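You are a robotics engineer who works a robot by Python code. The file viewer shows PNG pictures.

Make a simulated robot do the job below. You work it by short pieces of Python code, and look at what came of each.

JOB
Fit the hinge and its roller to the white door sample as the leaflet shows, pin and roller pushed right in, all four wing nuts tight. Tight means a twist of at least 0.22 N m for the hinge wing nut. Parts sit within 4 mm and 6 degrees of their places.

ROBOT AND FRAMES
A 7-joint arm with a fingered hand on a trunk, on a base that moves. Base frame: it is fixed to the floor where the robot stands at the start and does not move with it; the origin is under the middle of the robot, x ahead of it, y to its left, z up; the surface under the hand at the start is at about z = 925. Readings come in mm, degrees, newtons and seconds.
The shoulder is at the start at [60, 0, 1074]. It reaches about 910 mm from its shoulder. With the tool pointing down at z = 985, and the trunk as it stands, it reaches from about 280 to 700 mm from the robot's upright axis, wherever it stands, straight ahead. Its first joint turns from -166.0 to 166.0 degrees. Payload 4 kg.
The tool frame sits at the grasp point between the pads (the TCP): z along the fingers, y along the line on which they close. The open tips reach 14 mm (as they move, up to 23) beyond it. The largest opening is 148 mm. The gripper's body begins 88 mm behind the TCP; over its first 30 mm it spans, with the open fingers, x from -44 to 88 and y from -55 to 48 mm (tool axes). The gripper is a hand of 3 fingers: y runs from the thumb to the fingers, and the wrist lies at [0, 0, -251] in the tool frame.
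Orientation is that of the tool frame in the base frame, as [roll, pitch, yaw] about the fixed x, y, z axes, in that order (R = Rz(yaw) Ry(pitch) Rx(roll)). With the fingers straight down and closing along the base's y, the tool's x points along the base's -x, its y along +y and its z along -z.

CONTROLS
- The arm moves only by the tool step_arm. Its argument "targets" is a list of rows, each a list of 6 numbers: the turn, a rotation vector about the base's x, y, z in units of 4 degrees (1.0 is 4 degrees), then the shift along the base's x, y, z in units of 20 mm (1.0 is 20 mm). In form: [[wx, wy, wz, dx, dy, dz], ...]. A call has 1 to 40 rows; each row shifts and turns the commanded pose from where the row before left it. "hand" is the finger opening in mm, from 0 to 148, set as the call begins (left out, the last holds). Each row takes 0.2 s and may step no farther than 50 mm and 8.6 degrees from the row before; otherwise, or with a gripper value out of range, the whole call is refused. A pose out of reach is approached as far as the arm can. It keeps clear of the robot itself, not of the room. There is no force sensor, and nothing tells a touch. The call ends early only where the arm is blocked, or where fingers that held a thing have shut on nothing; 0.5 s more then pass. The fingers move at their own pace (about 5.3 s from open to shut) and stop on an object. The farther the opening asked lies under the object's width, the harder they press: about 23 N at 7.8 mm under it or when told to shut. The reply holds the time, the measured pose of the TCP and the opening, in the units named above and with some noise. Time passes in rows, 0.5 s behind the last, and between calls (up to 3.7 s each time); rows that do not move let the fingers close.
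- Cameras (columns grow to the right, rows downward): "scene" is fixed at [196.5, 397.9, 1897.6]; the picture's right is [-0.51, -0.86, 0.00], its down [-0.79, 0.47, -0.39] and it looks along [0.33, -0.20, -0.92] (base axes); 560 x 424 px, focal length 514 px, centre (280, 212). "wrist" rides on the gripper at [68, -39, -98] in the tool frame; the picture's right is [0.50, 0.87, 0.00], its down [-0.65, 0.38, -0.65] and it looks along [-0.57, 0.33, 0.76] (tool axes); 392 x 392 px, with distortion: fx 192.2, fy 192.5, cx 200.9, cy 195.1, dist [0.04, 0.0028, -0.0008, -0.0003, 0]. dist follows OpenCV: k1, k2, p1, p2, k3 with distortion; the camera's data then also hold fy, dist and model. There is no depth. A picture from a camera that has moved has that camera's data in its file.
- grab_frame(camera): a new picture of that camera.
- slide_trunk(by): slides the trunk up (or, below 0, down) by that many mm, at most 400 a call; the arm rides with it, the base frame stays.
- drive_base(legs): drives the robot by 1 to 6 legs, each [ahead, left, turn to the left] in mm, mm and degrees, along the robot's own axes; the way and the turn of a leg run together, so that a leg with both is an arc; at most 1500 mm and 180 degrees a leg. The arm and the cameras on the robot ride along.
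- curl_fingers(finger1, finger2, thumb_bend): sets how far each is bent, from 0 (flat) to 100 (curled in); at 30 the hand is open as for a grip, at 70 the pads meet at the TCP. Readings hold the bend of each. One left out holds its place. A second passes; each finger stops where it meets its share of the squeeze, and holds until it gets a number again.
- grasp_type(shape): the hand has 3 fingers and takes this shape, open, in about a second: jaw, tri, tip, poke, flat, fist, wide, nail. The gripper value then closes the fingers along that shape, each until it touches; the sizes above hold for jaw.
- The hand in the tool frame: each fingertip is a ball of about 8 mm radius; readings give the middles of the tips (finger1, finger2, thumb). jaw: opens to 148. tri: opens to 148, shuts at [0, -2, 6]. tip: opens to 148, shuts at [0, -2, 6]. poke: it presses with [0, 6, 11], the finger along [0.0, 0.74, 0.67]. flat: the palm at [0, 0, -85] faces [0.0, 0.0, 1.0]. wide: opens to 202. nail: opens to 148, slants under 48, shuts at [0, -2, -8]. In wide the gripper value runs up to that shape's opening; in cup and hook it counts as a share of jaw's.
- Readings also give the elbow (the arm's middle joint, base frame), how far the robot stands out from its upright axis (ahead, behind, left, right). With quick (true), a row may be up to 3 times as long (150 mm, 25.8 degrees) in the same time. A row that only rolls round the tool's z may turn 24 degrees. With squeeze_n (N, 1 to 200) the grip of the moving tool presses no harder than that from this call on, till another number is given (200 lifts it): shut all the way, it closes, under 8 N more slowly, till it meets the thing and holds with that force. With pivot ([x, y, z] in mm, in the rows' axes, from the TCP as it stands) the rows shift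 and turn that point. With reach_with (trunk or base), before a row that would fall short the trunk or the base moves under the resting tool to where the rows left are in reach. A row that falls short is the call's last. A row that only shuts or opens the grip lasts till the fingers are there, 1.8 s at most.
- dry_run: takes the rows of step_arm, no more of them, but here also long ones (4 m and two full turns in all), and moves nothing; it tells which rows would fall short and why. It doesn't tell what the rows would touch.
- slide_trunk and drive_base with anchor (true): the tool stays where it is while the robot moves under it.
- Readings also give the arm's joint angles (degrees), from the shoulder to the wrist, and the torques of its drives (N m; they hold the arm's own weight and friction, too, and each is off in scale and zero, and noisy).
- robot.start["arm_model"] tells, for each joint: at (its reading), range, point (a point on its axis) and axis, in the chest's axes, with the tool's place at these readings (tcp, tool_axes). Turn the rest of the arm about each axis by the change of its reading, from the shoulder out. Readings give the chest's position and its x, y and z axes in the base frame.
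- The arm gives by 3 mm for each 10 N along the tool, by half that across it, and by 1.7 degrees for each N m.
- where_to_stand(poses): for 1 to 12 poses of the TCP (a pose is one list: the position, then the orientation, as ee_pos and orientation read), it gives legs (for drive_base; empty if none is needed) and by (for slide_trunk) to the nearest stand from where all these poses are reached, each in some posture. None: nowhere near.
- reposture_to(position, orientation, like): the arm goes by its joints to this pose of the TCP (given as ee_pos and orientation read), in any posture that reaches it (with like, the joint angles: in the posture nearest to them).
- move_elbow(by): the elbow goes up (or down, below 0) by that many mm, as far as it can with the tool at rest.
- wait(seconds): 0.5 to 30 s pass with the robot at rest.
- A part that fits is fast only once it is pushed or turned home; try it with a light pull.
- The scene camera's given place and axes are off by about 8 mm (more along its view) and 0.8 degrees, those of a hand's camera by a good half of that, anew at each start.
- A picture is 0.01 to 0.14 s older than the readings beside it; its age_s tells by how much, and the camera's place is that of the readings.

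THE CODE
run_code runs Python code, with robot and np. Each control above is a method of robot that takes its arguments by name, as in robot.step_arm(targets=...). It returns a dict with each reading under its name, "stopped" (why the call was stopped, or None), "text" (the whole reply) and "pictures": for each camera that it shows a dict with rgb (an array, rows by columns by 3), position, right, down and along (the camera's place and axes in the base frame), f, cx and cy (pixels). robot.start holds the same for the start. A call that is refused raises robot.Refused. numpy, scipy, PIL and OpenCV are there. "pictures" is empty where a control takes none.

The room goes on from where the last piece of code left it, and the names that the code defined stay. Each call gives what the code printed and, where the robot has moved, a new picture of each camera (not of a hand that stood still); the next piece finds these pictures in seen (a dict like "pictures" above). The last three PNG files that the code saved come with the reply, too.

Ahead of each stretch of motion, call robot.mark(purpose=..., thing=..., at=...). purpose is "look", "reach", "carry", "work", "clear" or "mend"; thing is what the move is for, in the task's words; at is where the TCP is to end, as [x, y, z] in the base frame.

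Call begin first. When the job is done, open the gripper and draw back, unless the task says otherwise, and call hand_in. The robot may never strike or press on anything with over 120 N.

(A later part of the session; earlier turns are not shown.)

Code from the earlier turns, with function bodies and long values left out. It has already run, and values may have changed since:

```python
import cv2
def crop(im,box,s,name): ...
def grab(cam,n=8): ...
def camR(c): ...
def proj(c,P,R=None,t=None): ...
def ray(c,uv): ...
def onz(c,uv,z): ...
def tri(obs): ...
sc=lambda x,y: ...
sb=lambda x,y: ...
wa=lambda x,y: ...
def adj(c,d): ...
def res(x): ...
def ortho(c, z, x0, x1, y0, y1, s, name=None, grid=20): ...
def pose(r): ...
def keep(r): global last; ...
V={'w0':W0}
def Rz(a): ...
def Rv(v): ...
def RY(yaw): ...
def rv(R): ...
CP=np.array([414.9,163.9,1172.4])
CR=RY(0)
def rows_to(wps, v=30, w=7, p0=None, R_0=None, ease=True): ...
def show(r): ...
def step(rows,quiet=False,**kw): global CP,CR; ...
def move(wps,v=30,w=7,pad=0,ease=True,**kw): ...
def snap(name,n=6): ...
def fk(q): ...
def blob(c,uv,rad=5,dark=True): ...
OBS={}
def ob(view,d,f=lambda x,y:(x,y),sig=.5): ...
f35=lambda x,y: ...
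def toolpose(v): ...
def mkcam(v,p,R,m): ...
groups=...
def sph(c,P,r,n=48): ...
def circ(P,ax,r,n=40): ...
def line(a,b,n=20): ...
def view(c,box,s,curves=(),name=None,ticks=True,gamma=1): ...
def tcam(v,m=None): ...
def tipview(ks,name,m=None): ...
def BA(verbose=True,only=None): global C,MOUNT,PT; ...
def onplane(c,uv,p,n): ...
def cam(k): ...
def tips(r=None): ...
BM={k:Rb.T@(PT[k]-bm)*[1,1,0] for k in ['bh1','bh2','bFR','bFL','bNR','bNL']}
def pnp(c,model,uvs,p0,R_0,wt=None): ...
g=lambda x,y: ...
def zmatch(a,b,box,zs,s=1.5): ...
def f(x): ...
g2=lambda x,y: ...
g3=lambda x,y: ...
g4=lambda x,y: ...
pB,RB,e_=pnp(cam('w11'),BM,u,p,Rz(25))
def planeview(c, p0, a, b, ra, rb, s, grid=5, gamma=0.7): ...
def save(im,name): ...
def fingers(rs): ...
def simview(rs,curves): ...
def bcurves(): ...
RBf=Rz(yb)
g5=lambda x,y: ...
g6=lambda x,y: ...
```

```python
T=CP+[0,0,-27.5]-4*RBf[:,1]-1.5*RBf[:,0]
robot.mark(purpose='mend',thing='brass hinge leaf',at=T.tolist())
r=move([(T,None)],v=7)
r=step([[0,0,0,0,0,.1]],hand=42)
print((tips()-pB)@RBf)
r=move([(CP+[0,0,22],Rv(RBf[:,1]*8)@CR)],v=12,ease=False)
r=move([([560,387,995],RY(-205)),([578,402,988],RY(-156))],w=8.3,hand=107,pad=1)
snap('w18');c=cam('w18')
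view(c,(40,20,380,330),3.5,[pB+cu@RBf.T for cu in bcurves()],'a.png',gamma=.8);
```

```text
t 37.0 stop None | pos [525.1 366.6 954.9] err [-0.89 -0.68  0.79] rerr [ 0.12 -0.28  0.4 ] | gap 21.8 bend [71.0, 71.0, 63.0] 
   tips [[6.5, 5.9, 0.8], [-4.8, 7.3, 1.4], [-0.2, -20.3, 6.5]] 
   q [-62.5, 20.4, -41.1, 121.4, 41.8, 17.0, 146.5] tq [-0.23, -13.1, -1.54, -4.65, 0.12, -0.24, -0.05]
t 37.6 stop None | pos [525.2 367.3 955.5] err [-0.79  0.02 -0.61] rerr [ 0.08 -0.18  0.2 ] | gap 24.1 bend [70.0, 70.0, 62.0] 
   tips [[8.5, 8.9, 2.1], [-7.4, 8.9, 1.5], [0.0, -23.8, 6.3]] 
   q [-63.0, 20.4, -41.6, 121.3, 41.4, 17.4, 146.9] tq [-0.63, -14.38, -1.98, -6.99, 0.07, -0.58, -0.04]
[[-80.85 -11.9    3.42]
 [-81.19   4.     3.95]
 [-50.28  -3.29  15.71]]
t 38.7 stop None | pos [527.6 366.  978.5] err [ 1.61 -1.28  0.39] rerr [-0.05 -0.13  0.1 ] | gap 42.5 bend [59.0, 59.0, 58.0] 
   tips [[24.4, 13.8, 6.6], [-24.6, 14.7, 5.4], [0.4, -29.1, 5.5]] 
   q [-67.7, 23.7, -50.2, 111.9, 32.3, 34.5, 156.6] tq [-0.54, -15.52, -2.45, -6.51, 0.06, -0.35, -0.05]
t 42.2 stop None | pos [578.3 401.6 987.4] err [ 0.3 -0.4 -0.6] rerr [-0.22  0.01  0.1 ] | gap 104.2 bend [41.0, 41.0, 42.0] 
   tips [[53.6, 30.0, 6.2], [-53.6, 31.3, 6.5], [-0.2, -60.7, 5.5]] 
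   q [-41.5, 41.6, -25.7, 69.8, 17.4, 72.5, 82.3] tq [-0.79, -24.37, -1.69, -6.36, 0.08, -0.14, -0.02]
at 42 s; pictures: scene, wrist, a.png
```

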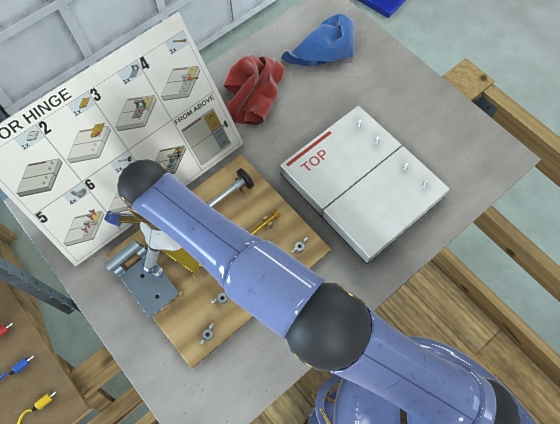

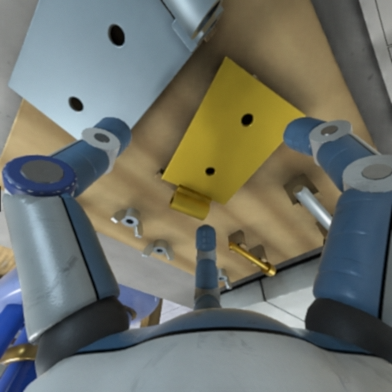

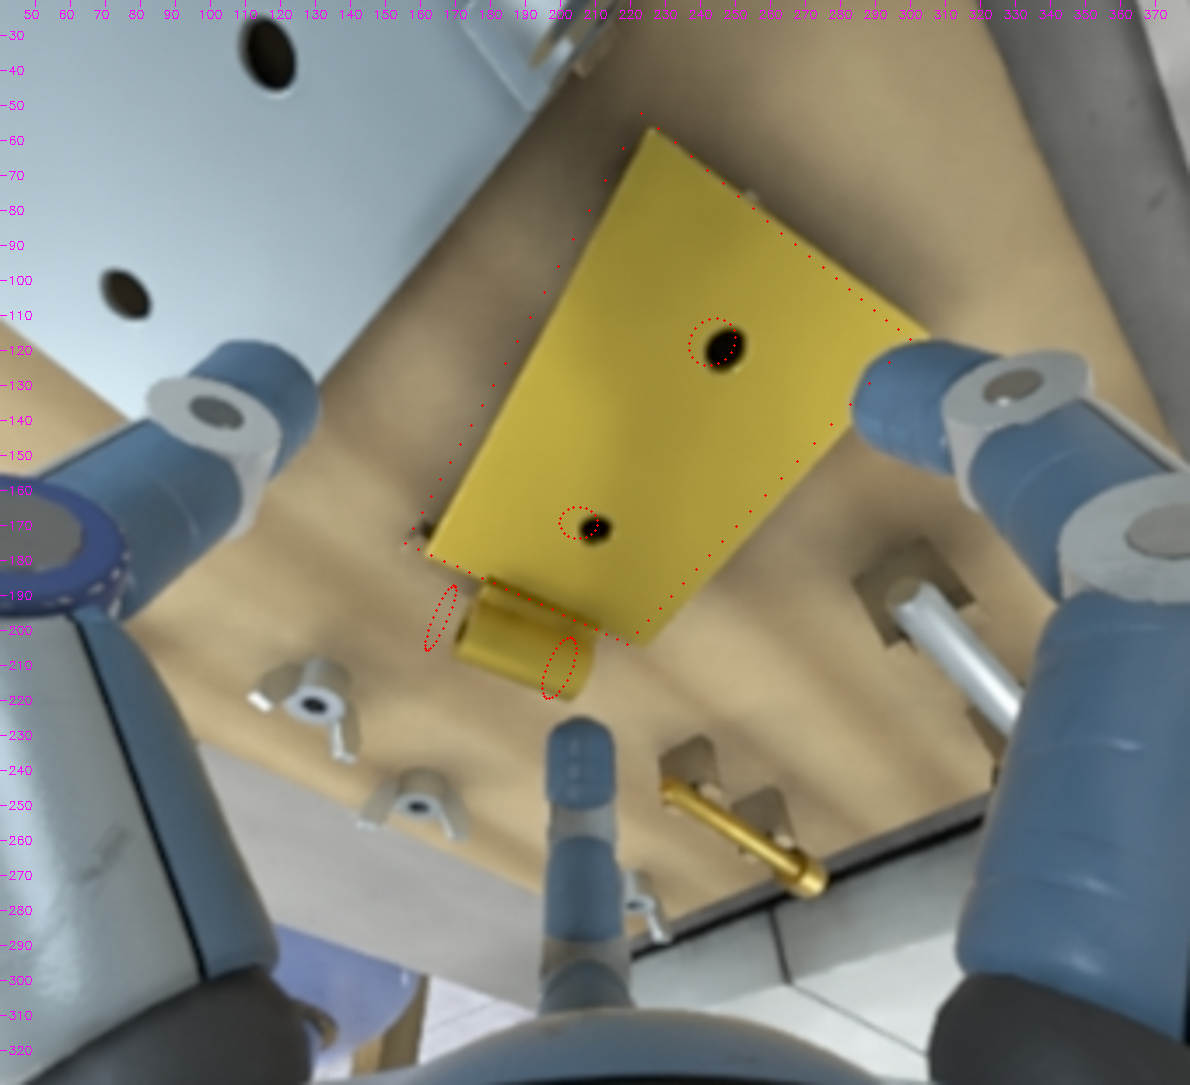

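```python
ob('w18',{'n2':(314,705,5),'n3':(417,806,4.5),'n1':(633,904,3.5)},g2)
ob('w12',{'n4':(236.7,221,6)});ob('w13',{'n4':(242.2,243,6)});ob('w14',{'n4':(240.6,255.2,6)});ob('w16',{'n4':(244.3,246,6)});ob('w17',{'n4':(247.5,237,6)})
ob('w12',{'Bh1':(105.6,80.4,10),'Bh2':(162.6,122.6,9),'BFL':(72.8,105),'BNR':(216,104),'Bk':(213,136.3)})
ob('w11',{'Bh1':(377,579),'Bh2':(575,423),'BFL':(451,708),'BNR':(533,128),'Bk':(697,193)},g4)
BA(only='nBb')
u={'bh1':blob(V['w18'],g2(725,349),9),'bh2':blob(V['w18'],g2(595,529),7),'bFL':g2(652,127),'bNR':g2(643,646),'bNL':g2(425,553)}
c=C['w18']
for k in u: print(k,onz(c,u[k],PT['bh1'][2]))
pB,RB,e_=pnp(c,BM,u,pB,RB);print(pB,rv(RB),e_)
u={'gh1':blob(V['w18'],g2(268,54),14),'gh2':blob(V['w18'],g2(126,294),11)}
print(onz(c,u['gh1'],945),onz(c,u['gh2'],947),onz(c,g2(400,290),950),onz(c,g2(520,130),947.5))
```

```text
blob moved w18 n1 [-1.72  0.48]
blob moved w16 n4 [-0.15  0.96]
outlier w1 n2 [ 1.28 -3.45]
outlier w1 n4 [-143.83   -0.02]
outlier w18 n2 [234.38  48.34]
outlier w18 n3 [-8.99 -1.84]
outlier s n2 [-3.53  2.68]
outlier s n4 [  61.13 -125.  ]
cost 1474.0598443287522 154 scene [ 11.5   -3.57 -17.04   0.73  -0.75  -0.27] mount [-7.05 -5.58 -2.46 -0.13 -0.18 -0.02] sd [1.56 0.79 1.11 0.13 0.2  0.13]
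BFL [623.92 454.19 947.96] [2.64 4.5  4.34]
BNR [554.99 348.73 956.35] [0.98 2.03 6.79]
Bh1 [614.65 411.16 950.9 ] [2.31 3.16 4.26]
Bh2 [567.82 390.69 952.94] [1.18 3.14 5.45]
Bk [539.7  358.73 964.63] [0.84 2.77 7.51]
bFL [635.38 433.93 944.02] [1.78 0.84 1.44]
bFR [645.46 365.04 944.14] [1.82 0.76 1.44]
bNL [533.28 417.32 944.03] [1.59 0.87 1.43]
bNR [544.72 348.34 944.07] [1.61 0.76 1.43]
batt [513.47 439.47 936.81] [1.58 1.61 2.7 ]
bh1 [618.64 395.95 944.03] [1.7  0.72 1.42]
bh2 [567.11 387.48 944.02] [1.62 0.74 1.41]
boardNR [443.64 155.65 930.69] [1.81 1.14 2.45]
n1 [477.43 206.5  944.86] [1.64 0.88 1.33]
n2 [495.26 332.36 940.86] [1.56 0.8  1.41]
n3 [453.06 320.48 944.77] [1.56 0.85 1.29]
n4 [452.7  396.4  934.35] [0.54 1.68 1.9 ]
bh1 [625.43 404.5  944.03]
bh2 [578.01 382.75 944.03]
bFL [631.94 445.84 944.03]
bNR [566.37 340.24 944.03]
bNL [537.46 403.01 944.03]
[601.95 394.44 945.45] [ 0.64 -0.28 24.46] [ 0.24 -0.09 -0.44 -0.23 -0.02  0.31  0.57  0.15 -0.18  0.08]
[586.28 489.54 945.  ] [535.32 482.51 947.  ] [580.21 453.38 950.  ] [613.61 459.03 947.5 ]
at 42 s; pictures: none, as the robot has not moved
```

```python
MOUNT=np.array([-2.89,-4.58,-2.68,-0.36,-0.05,0.07])
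N={'n1':[472.59,208.17,946.56],'n2':[489.78,332.29,946.3],'n3':[448.25,322.22,946.56],'n4':[417.28,438.59,946.55]}
for k in ['w12','w13','w14','w17','w18']: print(k,{n_:proj(cam(k),N[n_])[0] for n_ in N})
print([g2(314,705),g2(417,806),g2(633,904)])
for k in ['w12','w13','w14','w16','w17']: print(onz(cam(k),OBS[k,'n4'][0],946.5))
for n_ in ['n1','n2','n3']: print(onz(cam('w18'),OBS['w18',n_][0],946.5))
```

```text
w12 {'n1': array([609.62,  63.67]), 'n2': array([276.7 , 171.41]), 'n3': array([313.33, 208.23]), 'n4': array([214.95, 264.58])}
w13 {'n1': array([792.92,  66.29]), 'n2': array([291.32, 192.28]), 'n3': array([333.18, 234.04]), 'n4': array([217.84, 287.1 ])}
w14 {'n1': array([1117.92,   55.75]), 'n2': array([292.8, 204.2]), 'n3': array([340.97, 256.85]), 'n4': array([213.65, 304.26])}
w17 {'n1': array([768.07,  81.28]), 'n2': array([294.38, 188.69]), 'n3': array([334.67, 232.71]), 'n4': array([223.45, 282.24])}
w18 {'n1': array([221.67, 278.31]), 'n2': array([178.75, 234.52]), 'n3': array([159.25, 250.36]), 'n4': array([ 56.23, 209.74])}
[(129.71428571428572, 221.42857142857142), (159.14285714285714, 250.28571428571428), (220.85714285714286, 278.2857142857143)]
[460.69 384.3  946.5 ]
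[461.23 384.86 946.5 ]
[462.6  383.84 946.5 ]
[460.98 383.73 946.5 ]
[461.15 385.45 946.5 ]
[468.52 209.14 946.5 ]
[461.72 382.34 946.5 ]
[447.98 321.52 946.5 ]
at 42 s; pictures: none, as the robot has not moved
```

```python
for k in ['w12','w13','w14','w16','w17']: OBS[k,'n2b']=OBS.pop((k,'n4'))
OBS['w18','n2b']=OBS.pop(('w18','n2'));OBS.pop(('w18','n1'))
groups['n'].append('n2b'); groups['b']+=['Bh1','Bh2','BFL','BNR']
BA(only='nBb')
u={'bh1':blob(V['w18'],g2(725,349),9),'bh2':blob(V['w18'],g2(595,529),7),'bFL':g2(652,127),'bNR':g2(643,646),'bNL':g2(425,553)}
c=C['w18']
for k in u: print(k,onz(c,u[k],PT['bh1'][2]))
pB,RB,e_=pnp(c,BM,u,pB,RB);print(pB,rv(RB),e_)
u={'gh1':blob(V['w18'],g2(268,54),14),'gh2':blob(V['w18'],g2(126,294),11)}
print(onz(c,u['gh1'],945),onz(c,u['gh2'],947),onz(c,g2(400,290),950),onz(c,g2(520,130),947.5))
view(c,(100,195,190,270),12,name='a.png');view(c,(215,165,335,290),9,name='b.png');
```

```text
outlier w0 n2 [0.22 3.57]
cost 47.81241229862629 154 scene [ 14.6   -1.34 -13.42   0.71  -0.27  -0.46] mount [-2.21 -4.95 -3.69 -0.35 -0.09  0.05] sd [0.5  0.38 1.06 0.11 0.14 0.11]
BFL [624.34 449.71 946.86] [0.77 0.99 1.26]
BNR [555.63 345.31 946.87] [0.43 0.47 1.26]
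Bh1 [616.67 408.29 946.9 ] [0.66 0.67 1.26]
Bh2 [568.87 388.49 946.87] [0.45 0.55 1.26]
Bk [539.03 357.39 953.13] [0.41 1.2  3.19]
bFL [629.46 434.28 946.85] [0.71 0.63 1.25]
bFR [639.15 365.72 946.96] [0.72 0.5  1.25]
bNL [527.94 417.96 946.86] [0.44 0.55 1.25]
bNR [539.18 349.29 946.89] [0.42 0.43 1.25]
batt [508.22 440.14 939.64] [0.45 1.47 2.58]
bh1 [612.67 396.49 946.89] [0.51 0.44 1.23]
bh2 [561.48 388.15 946.92] [0.41 0.42 1.22]
boardNR [437.94 157.18 933.51] [0.91 0.79 2.31]
n1 [472.02 207.77 947.79] [0.52 0.48 1.08]
n2 [489.2  331.87 947.54] [0.38 0.44 1.09]
n2b [461.78 383.37 947.97] [0.48 0.4  0.99]
n3 [447.69 321.87 947.67] [0.4  0.45 1.08]
n4 [416.69 438.1  947.78] [0.52 0.68 1.08]
bh1 [617.86 406.76 946.89]
bh2 [570.71 385.37 946.89]
bFL [624.48 447.77 946.89]
bNR [558.93 343.11 946.89]
bNL [530.64 405.7  946.89]
[594.31 396.31 947.2 ] [ 0.42 -0.31 24.23] [ 0.24 -0.09 -0.44 -0.23 -0.02  0.31  0.57  0.15 -0.18  0.08]
[578.63 491.68 945.  ] [527.17 484.8  947.  ] [572.29 455.2  950.  ] [606.08 460.76 947.5 ]
at 42 s; pictures: a.png, b.png
```

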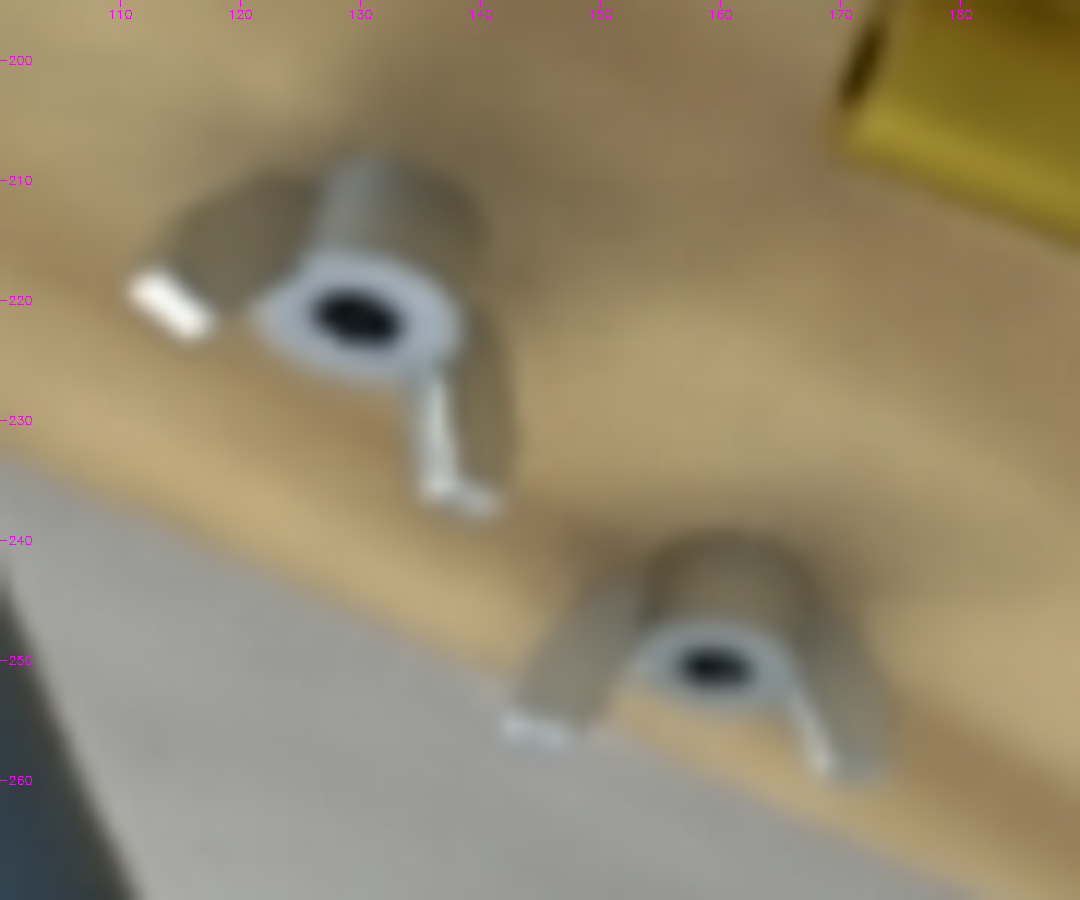

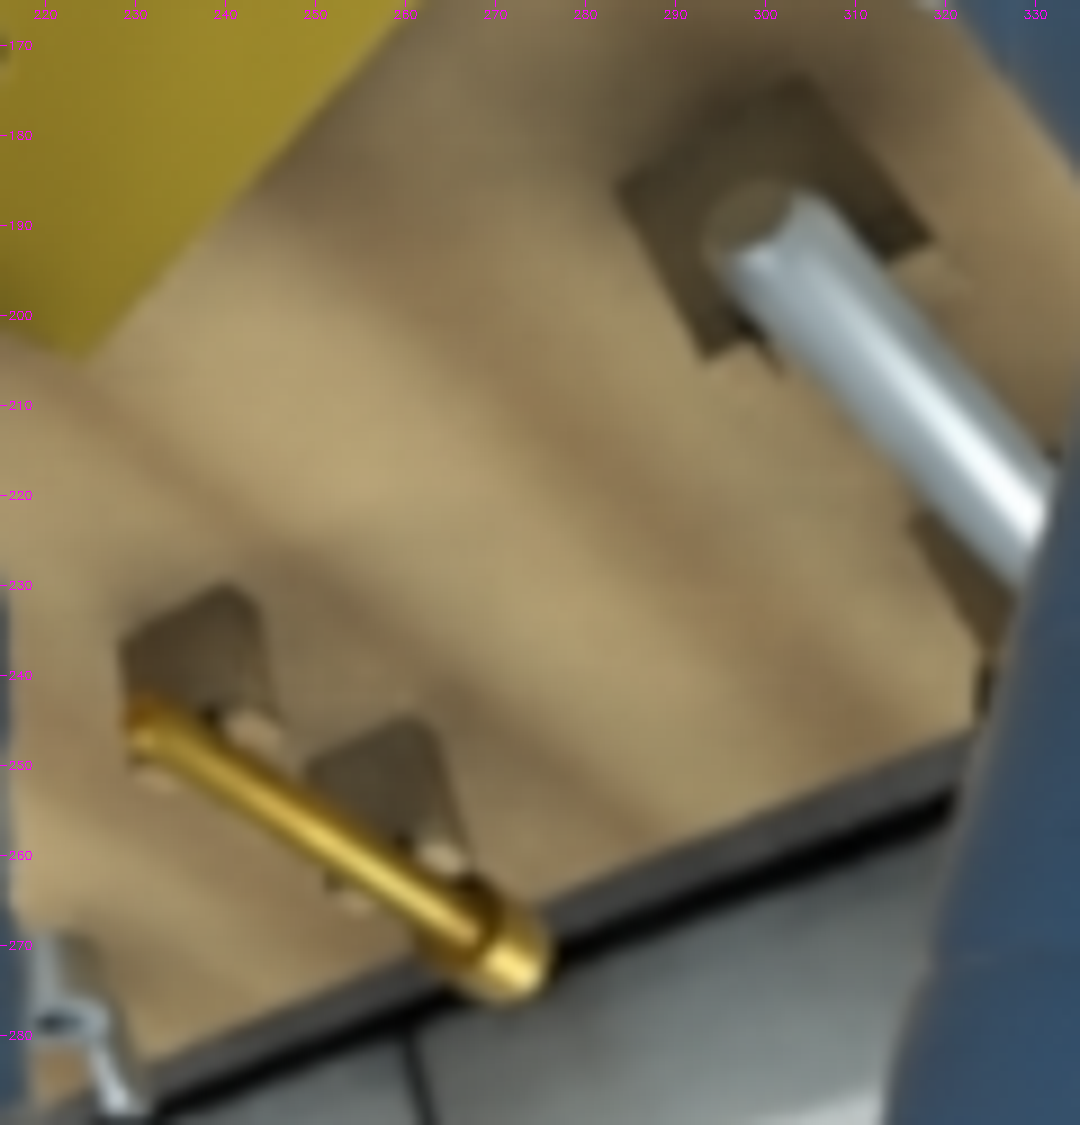

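```python
yb=24.3;RBf=Rz(yb);pB=np.array([594.3,396.1,946.9])
G=pB+RBf@[-3.1,-14.3,0];G[2]=951.0
robot.mark(purpose='mend',thing='brass hinge leaf',at=G.tolist())
r=move([(G+[0,0,20],RY(yb-180)),(G,None)],v=12,pad=1)
print((tips()-pB)@RBf)
snap('w19');c=cam('w19')
view(c,(40,20,380,330),3.5,[pB+cu@RBf.T for cu in bcurves()]+[sph(c,t,8) for t in tips()],'a.png',gamma=.8);
```

```text
t 43.9 stop None | pos [596.4 382.6 951.8] err [-0.96  0.81  0.8 ] rerr [-0.13  0.05  0.2 ] | gap 104.2 bend [41.0, 41.0, 42.0] 
   tips [[53.6, 30.0, 6.2], [-53.6, 31.3, 6.5], [-0.2, -60.7, 5.5]] 
   q [-39.1, 45.3, -26.5, 70.1, 19.7, 69.1, 78.0] tq [-0.44, -25.07, -2.11, -6.27, 0.14, -0.15, -0.09]
[[ 50.05 -42.99  -1.34]
 [-57.14 -44.67  -1.45]
 [ -4.06  47.52  -0.71]]
at 44 s; pictures: scene, wrist, a.png
```

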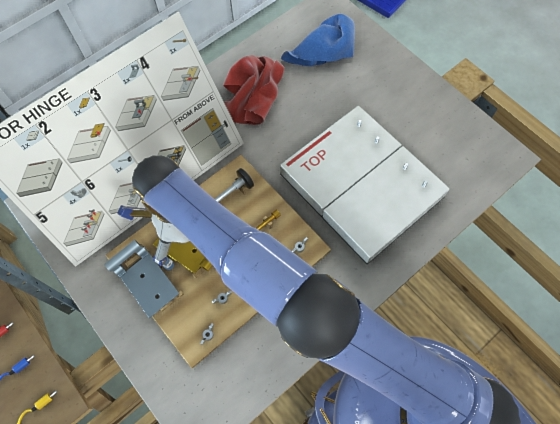

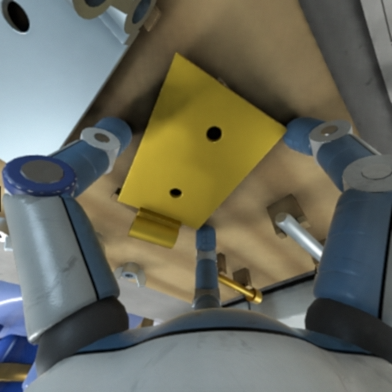

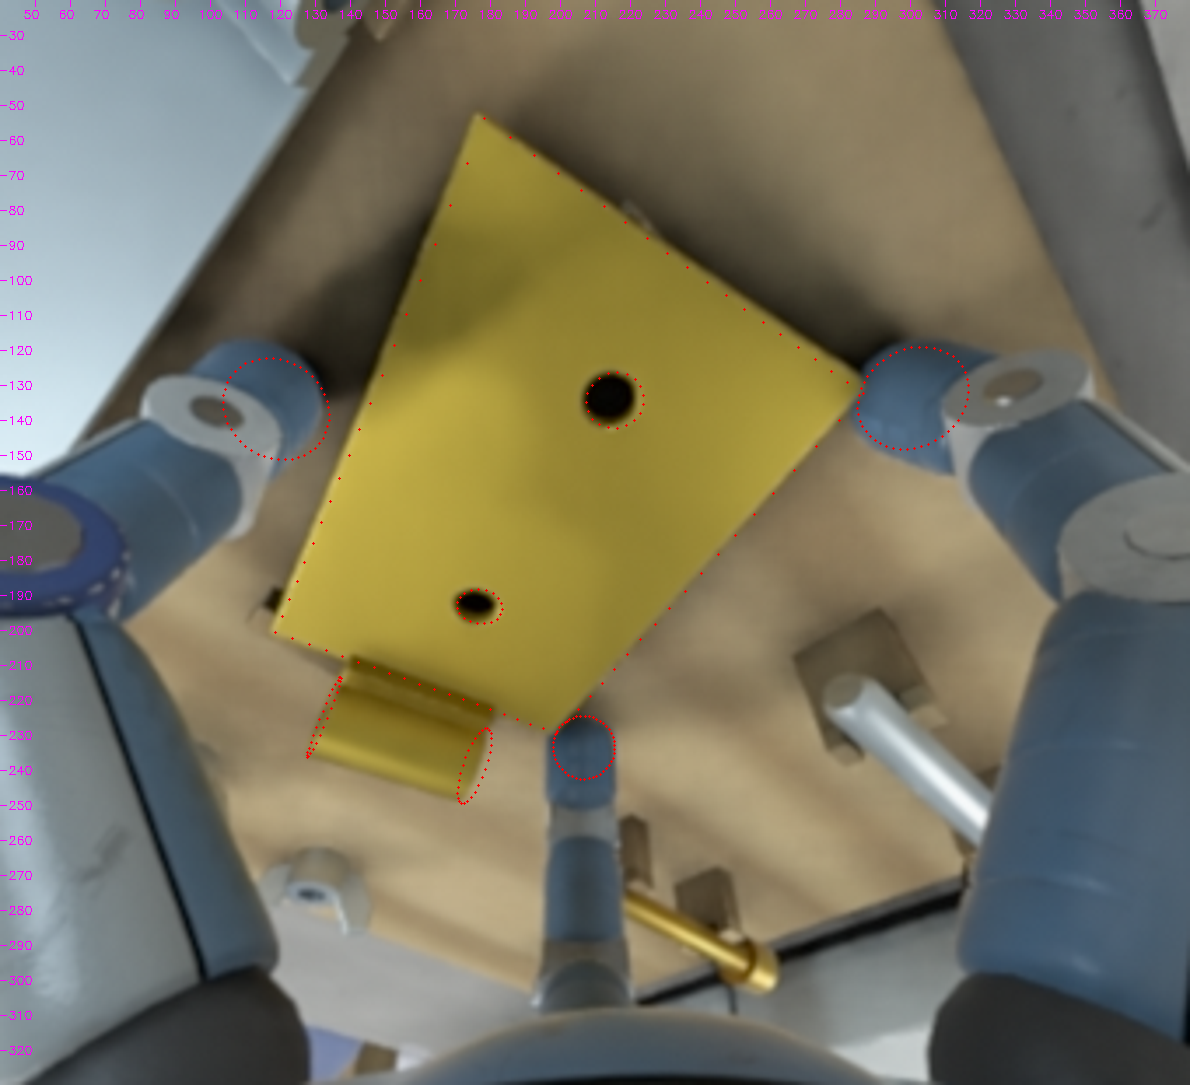

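```python
r=step([[0,0,0,0.02,0,-.025]]+[[0]*6]*5,hand=84,squeeze_n=7)
print((tips()-pB)@RBf)
snap('w20');c=cam('w20')
view(c,(40,20,380,330),3.5,[pB+cu@RBf.T for cu in bcurves()]+[sph(c,t,8) for t in tips()],'a.png',gamma=.8);
```

```text
t 45.9 stop None | pos [598.7 382.  951.8] err [0.94 0.21 1.3 ] rerr [-0.27 -0.12  0.2 ] | gap 88.0 bend [47.0, 49.0, 45.0] 
   tips [[44.4, 26.1, 6.0], [-40.4, 25.0, 6.2], [-1.1, -55.5, 6.8]] 
   q [-39.1, 45.3, -26.5, 70.1, 19.7, 68.9, 77.9] tq [-1.32, -23.46, -0.85, -5.97, 0.56, 0.57, -0.06]
[[ 42.7  -40.64  -0.96]
 [-42.1  -39.83  -1.17]
 [ -3.09  40.8   -2.19]]
at 46 s; pictures: scene, wrist, a.png
```

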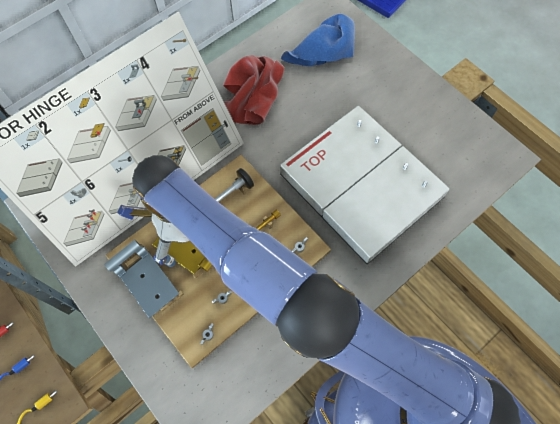

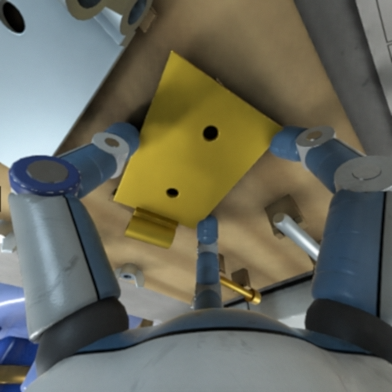

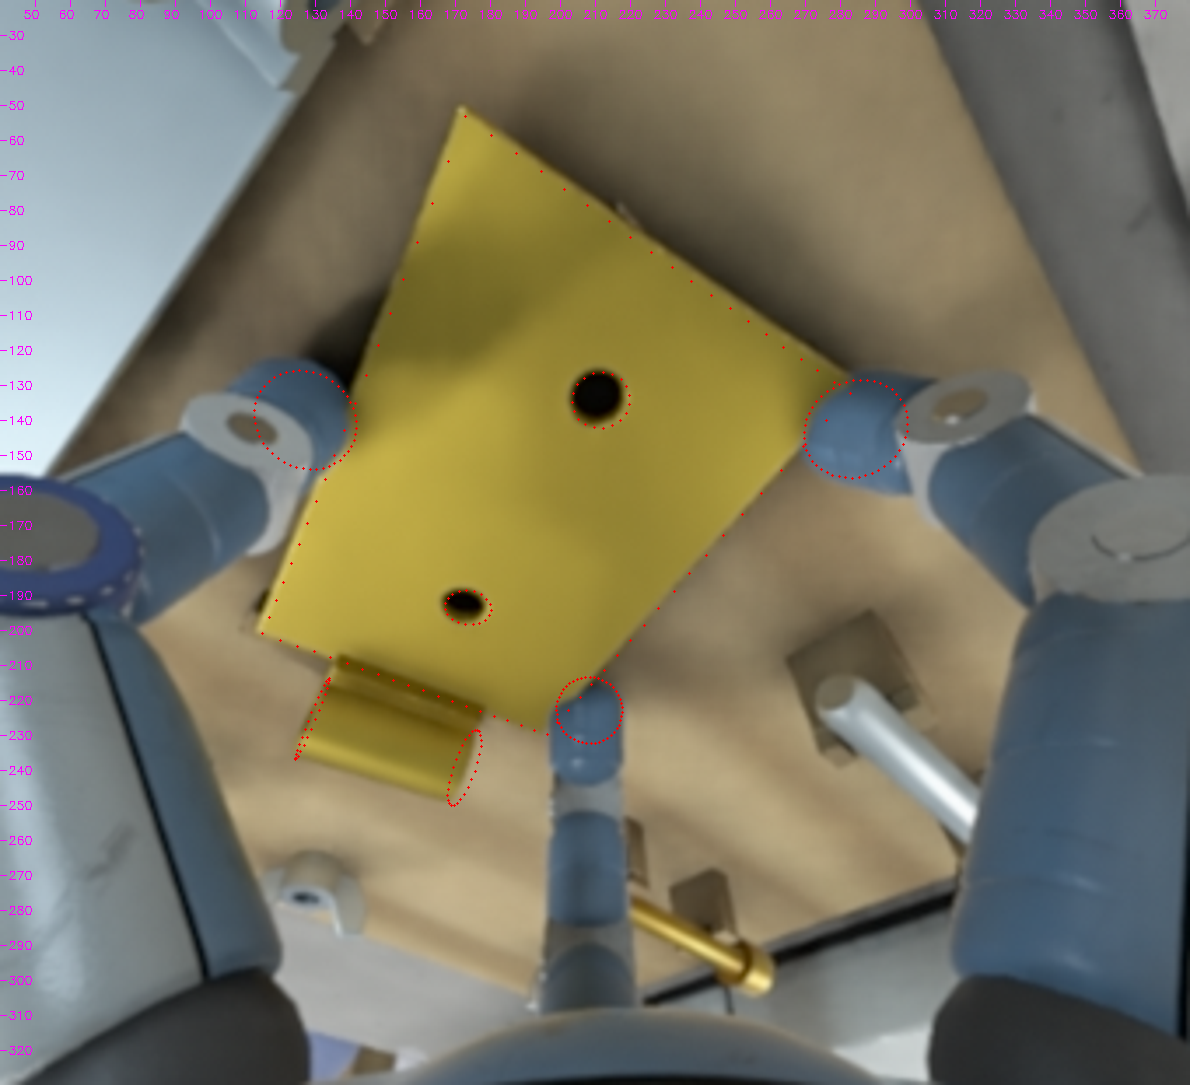

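```python
robot.mark(purpose='carry',thing='brass hinge leaf',at=(CP+[0,0,12]).tolist())
r=move([(CP+[0,0,12],None)],v=6,ease=False)
print((tips()-pB)@RBf)
snap('w21');c=cam('w21')
p20,R20=toolpose(V['w20']);Hp,HR=R20.T@(pB-p20),R20.T@RBf
def held(c,cur): return [c['tp']+(Hp+cu@HR.T)@c['tR'].T for cu in cur]
view(c,(40,20,380,330),3.5,held(c,bcurves())+[sph(c,t,8) for t in tips()],'a.png',gamma=.8);
```

```text
t 46.8 stop None | pos [596.4 381.5 963.4] err [-1.36 -0.29  0.9 ] rerr [-0.31 -0.03  0.3 ] | gap 88.0 bend [47.0, 48.0, 45.0] 
   tips [[43.1, 25.1, 6.6], [-41.2, 24.2, 5.3], [-0.2, -56.9, 6.2]] 
   q [-39.1, 44.5, -26.7, 69.4, 19.3, 70.4, 78.2] tq [-0.52, -25.52, -2.08, -7.66, 0.07, 0.02, -0.03]
[[ 39.13 -39.08   9.96]
 [-45.18 -38.61  11.4 ]
 [ -4.6   42.69  10.  ]]
at 47 s; pictures: scene, wrist, a.png
```

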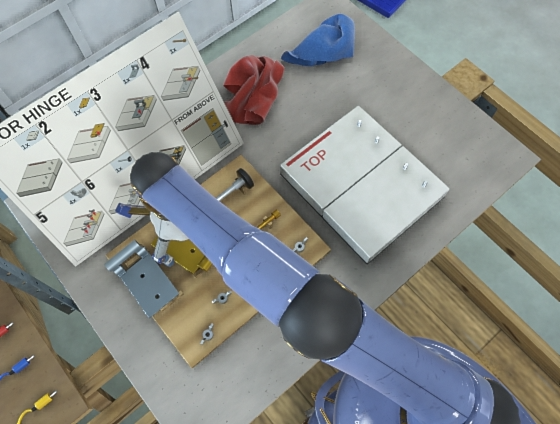

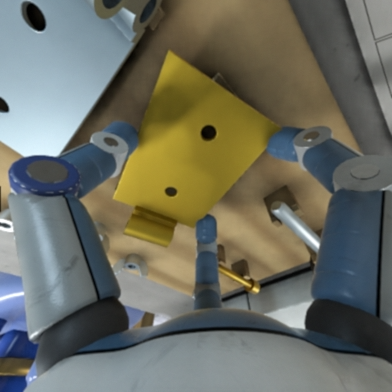

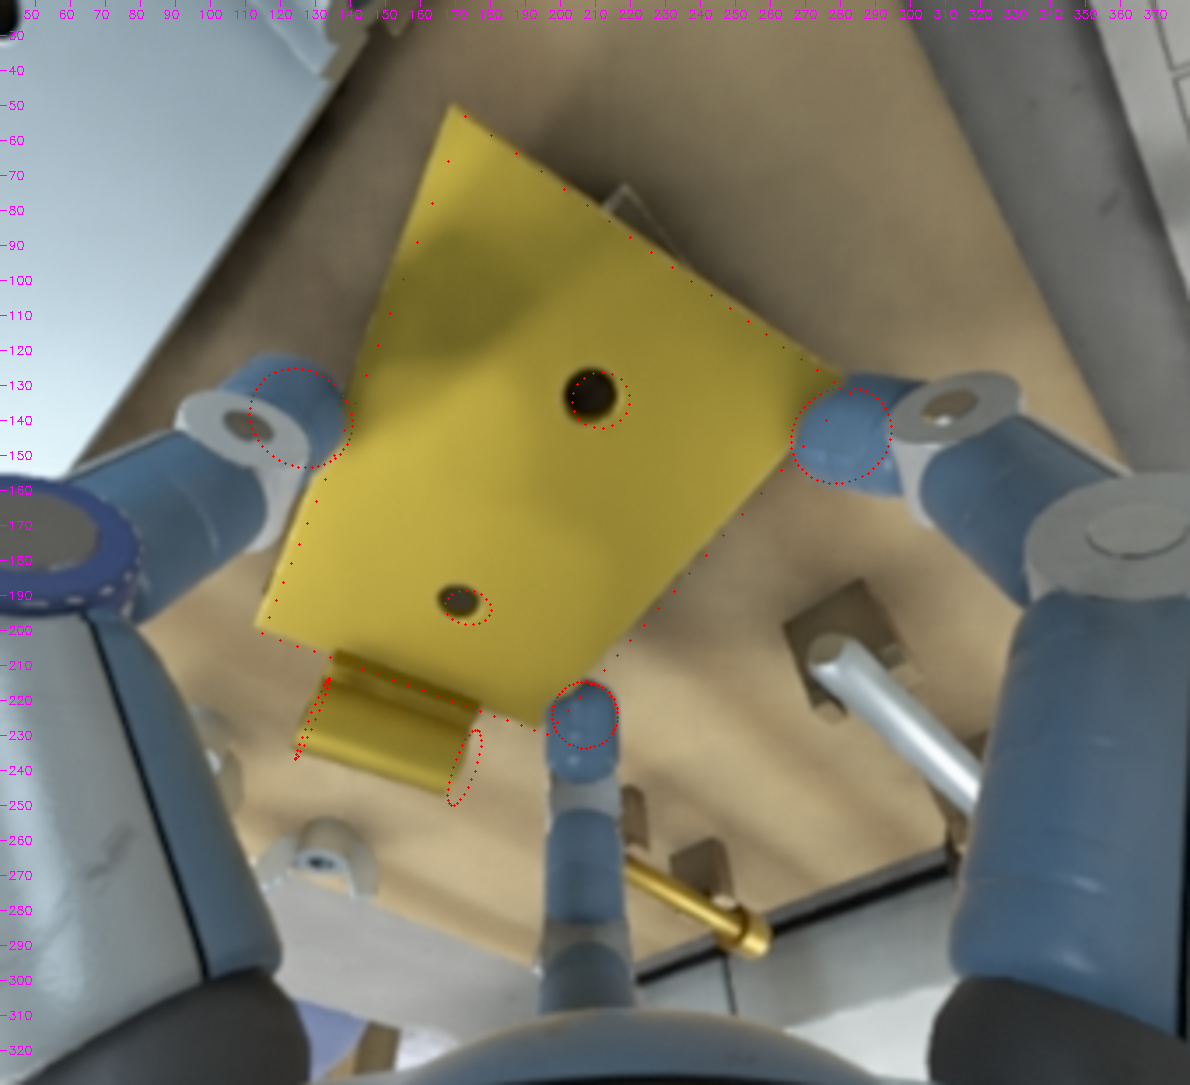

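```python
def holes(k,a,b,ra=11,rb=8): return np.array([blob(V[k],a,ra),blob(V[k],b,rb)])
r=keep(robot.wait(seconds=2)); show(r); snap('w22')
for k in('w20','w21','w22'): print(holes(k,(209,133),(171.5,192)).ravel())
```

```text
t 48.8 stop None | pos [596.5 381.8 963.6] err [-1.26  0.01  1.1 ] rerr [-0.31 -0.03  0.3 ] | gap 88.0 bend [47.0, 48.0, 45.0] 
   tips [[43.1, 25.1, 6.6], [-41.2, 24.2, 5.3], [-0.2, -56.9, 6.2]] 
   q [-39.2, 44.6, -26.7, 69.3, 19.3, 70.5, 78.3] tq [-0.34, -25.96, -2.15, -7.38, 0.1, -0.02, -0.05]
[210.56 133.27 172.4  192.79]
[208.51 132.94 171.   191.77]
[208.49 132.88 171.   191.76]
at 49 s; pictures: scene, wrist
```

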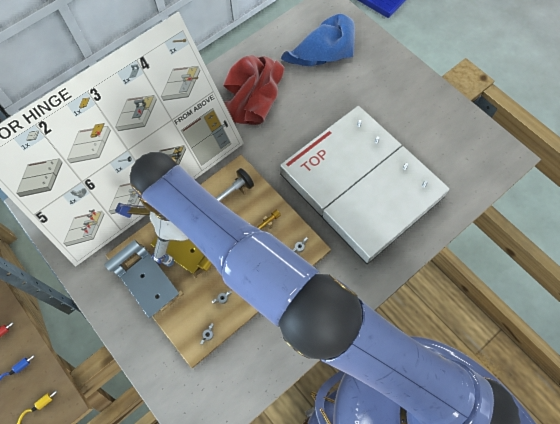

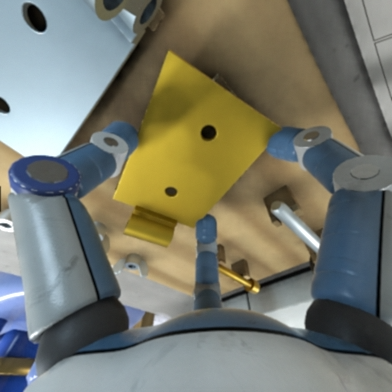

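```python
yd=9.4; RD=Rz(yd); dx,dy=RD[:,0],RD[:,1]
sm=(PT['s1']+PT['s2'])/2; print(sm,PT['dFL'])
T=sm-3*dx-15.8*dy; T[2]=1000
robot.mark(purpose='carry',thing='brass hinge leaf',at=[T[0],T[1],978])
r=move([(CP+[0,-5,35],None),(CP+[0,-60,68],RY(-158)),(T+150*dy+[0,0,30],RY(yd-180)),(T+85*dy+[0,0,16],None)],v=24,w=4,pad=1)
snap('w23')
r=move([(T+48*dy+[0,0,6],None)],v=15,pad=1)
snap('w24')
for k,nm in (('w23','a.png'),('w24','b.png')):
    print(holes(k,(209,133),(171.5,192)).ravel())
    view(cam(k),(60,20,392,330),3.5,[[PT[s]] for s in PT if s[0] in 'sdr'],nm,gamma=1.3)
```

```text
[600.24 -38.84 974.41] [632.89 152.56 965.17]
t 52.9 stop None | pos [ 586.9   27.7 1017.3] err [ 0.92 -1.24  1.3 ] rerr [ 0.1   0.02 -0.  ] | gap 88.0 bend [48.0, 48.0, 45.0] 
   tips [[43.1, 25.1, 6.6], [-41.2, 24.2, 5.3], [-0.2, -56.9, 6.2]] 
   q [-9.2, 35.0, -35.4, 79.0, 20.4, 72.4, 53.1] tq [-0.11, -23.27, -2.56, -7.09, 0.01, -0.07, -0.1]
t 54.3 stop None | pos [ 592.    -8.3 1005.9] err [-0.02 -0.74 -0.1 ] rerr [0.  0.  0.1] | gap 88.0 bend [48.0, 48.0, 45.0] 
   tips [[43.1, 25.1, 6.6], [-41.2, 24.2, 5.3], [-0.2, -56.9, 6.2]] 
   q [-4.0, 38.1, -34.8, 75.5, 21.5, 72.8, 49.4] tq [-0.59, -23.86, -2.58, -6.97, 0.08, -0.07, -0.04]
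[214.71 141.19 169.77 191.14]
[215.02 132.6  171.19 192.71]
at 54 s; pictures: scene, wrist, a.png, b.png
```

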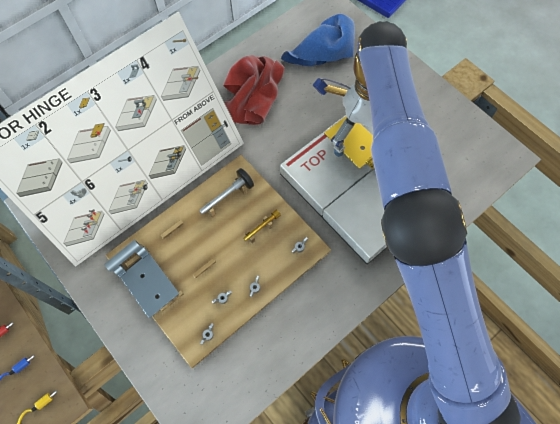

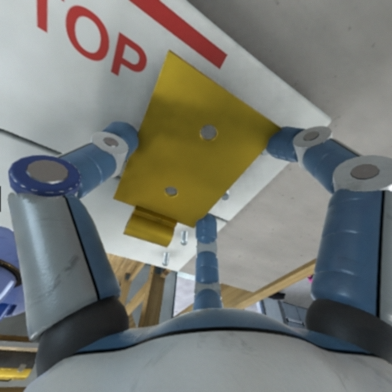

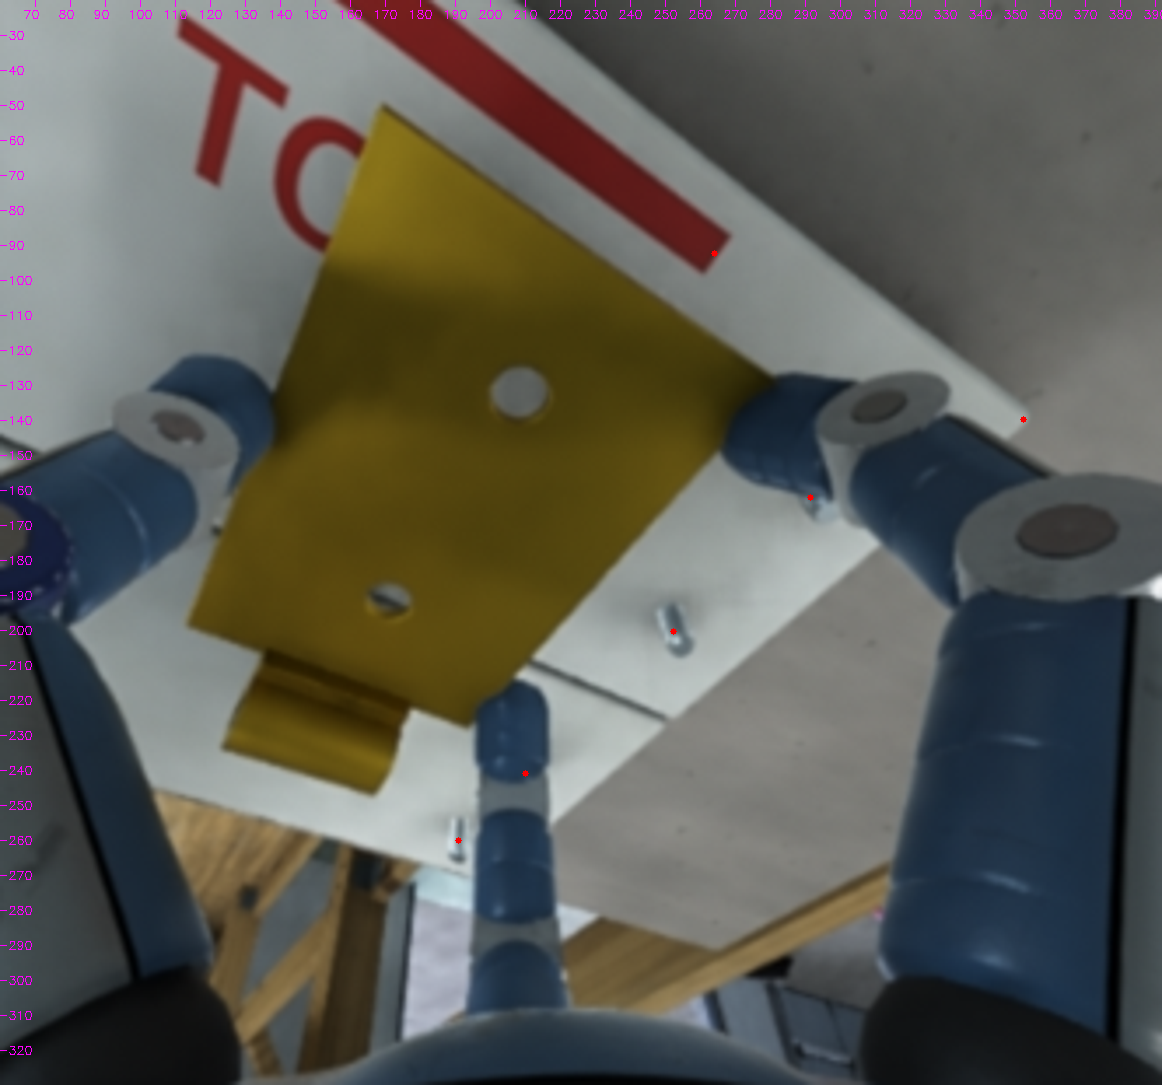

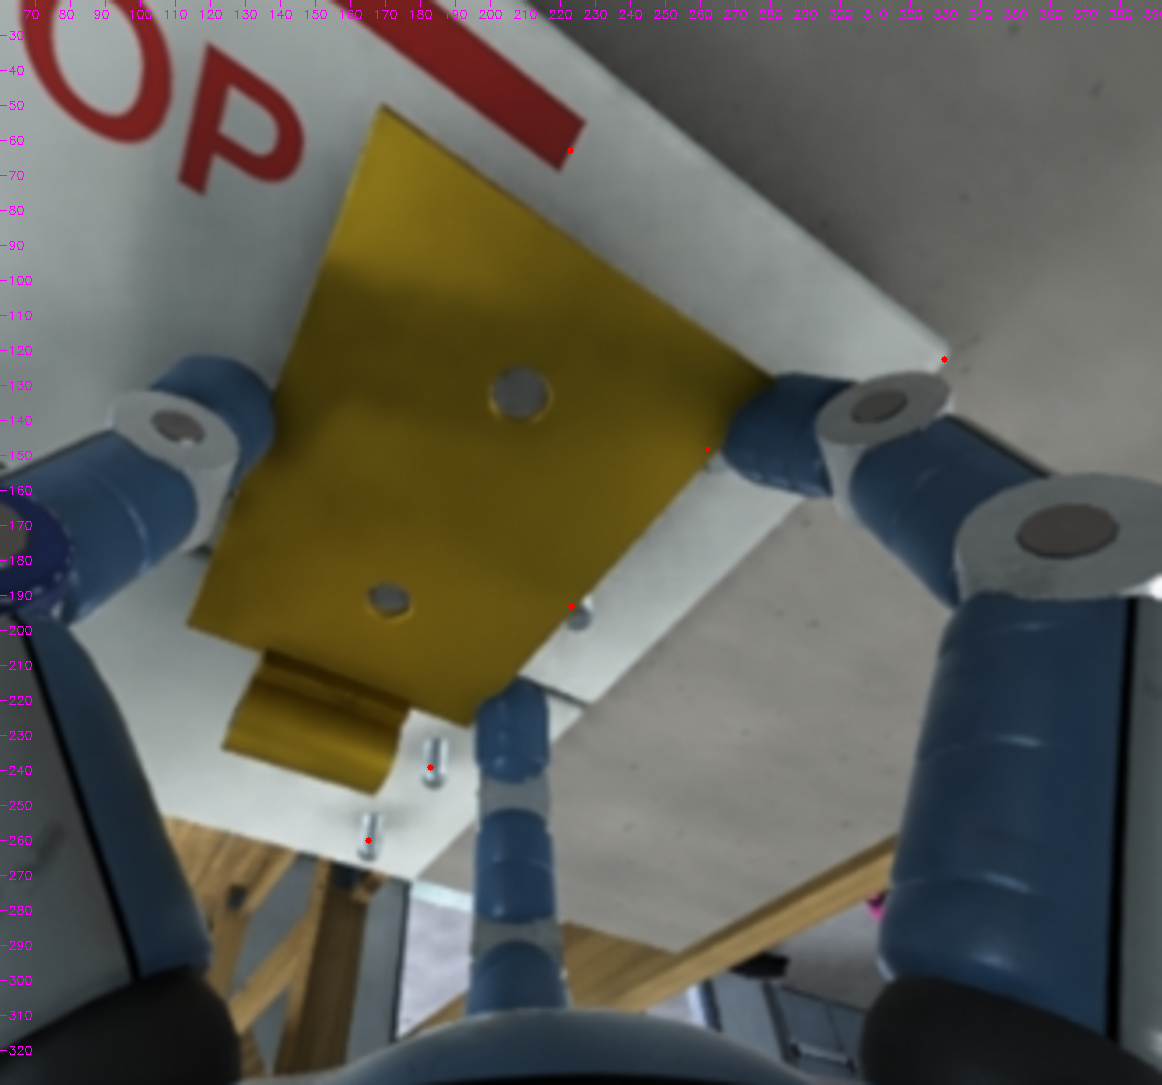

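```python
def tile(items,half=14,s=12,name='a.png',cols=4,gamma=1,curves=None):
    ims=[]
    for k,P in items:
        c=C[k] if k in C else cam(k)
        u,v=(proj(c,P)[0] if len(P)==3 else np.array(P)).astype(int)
        box=(u-half,v-half,u+half,v+half)
        I=view(c,box,s,curves(k) if curves else (),ticks=False,gamma=gamma)
        for a in range(box[0],box[2]):
            x=(a-box[0])*s; cv2.line(I,(x,0),(x,8 if a%5==0 else 3),(255,0,255))
            if a%5==0: cv2.putText(I,str(a),(x-12,20),0,.4,(255,0,255))
        for a in range(box[1],box[3]):
            y=(a-box[1])*s; cv2.line(I,(0,y),(8 if a%5==0 else 3,y),(255,0,255))
            if a%5==0: cv2.putText(I,str(a),(10,y+4),0,.4,(255,0,255))
        print(len(ims),k,'origin',box[:2]); ims.append(I)
    while len(ims)%cols: ims.append(ims[0]*0)
    save(np.vstack([np.hstack(ims[i:i+cols]) for i in range(0,len(ims),cols)]),name)
tile([('w23',PT['s1']),('w23',PT['s2']),('w23',PT['s4']),('w24',PT['s2']),('w24',PT['s3']),('w24',PT['s4']),('w24',(209,133)),('w24',(171,192)),('w0',PT['s1']),('w0',PT['s2']),('w1',PT['s2']),('w1',PT['s3'])])
```

```text
0 w23 origin (np.int64(277), np.int64(148))
1 w23 origin (np.int64(238), np.int64(186))
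2 w23 origin (np.int64(176), np.int64(246))
3 w24 origin (np.int64(209), np.int64(179))
4 w24 origin (np.int64(169), np.int64(225))
5 w24 origin (np.int64(151), np.int64(246))
6 w24 origin (np.int64(195), np.int64(119))
7 w24 origin (np.int64(157), np.int64(178))
8 w0 origin (np.int64(111), np.int64(178))
9 w0 origin (np.int64(114), np.int64(158))
10 w1 origin (np.int64(16), np.int64(106))
11 w1 origin (np.int64(3), np.int64(44))
at 54 s; pictures: a.png
```

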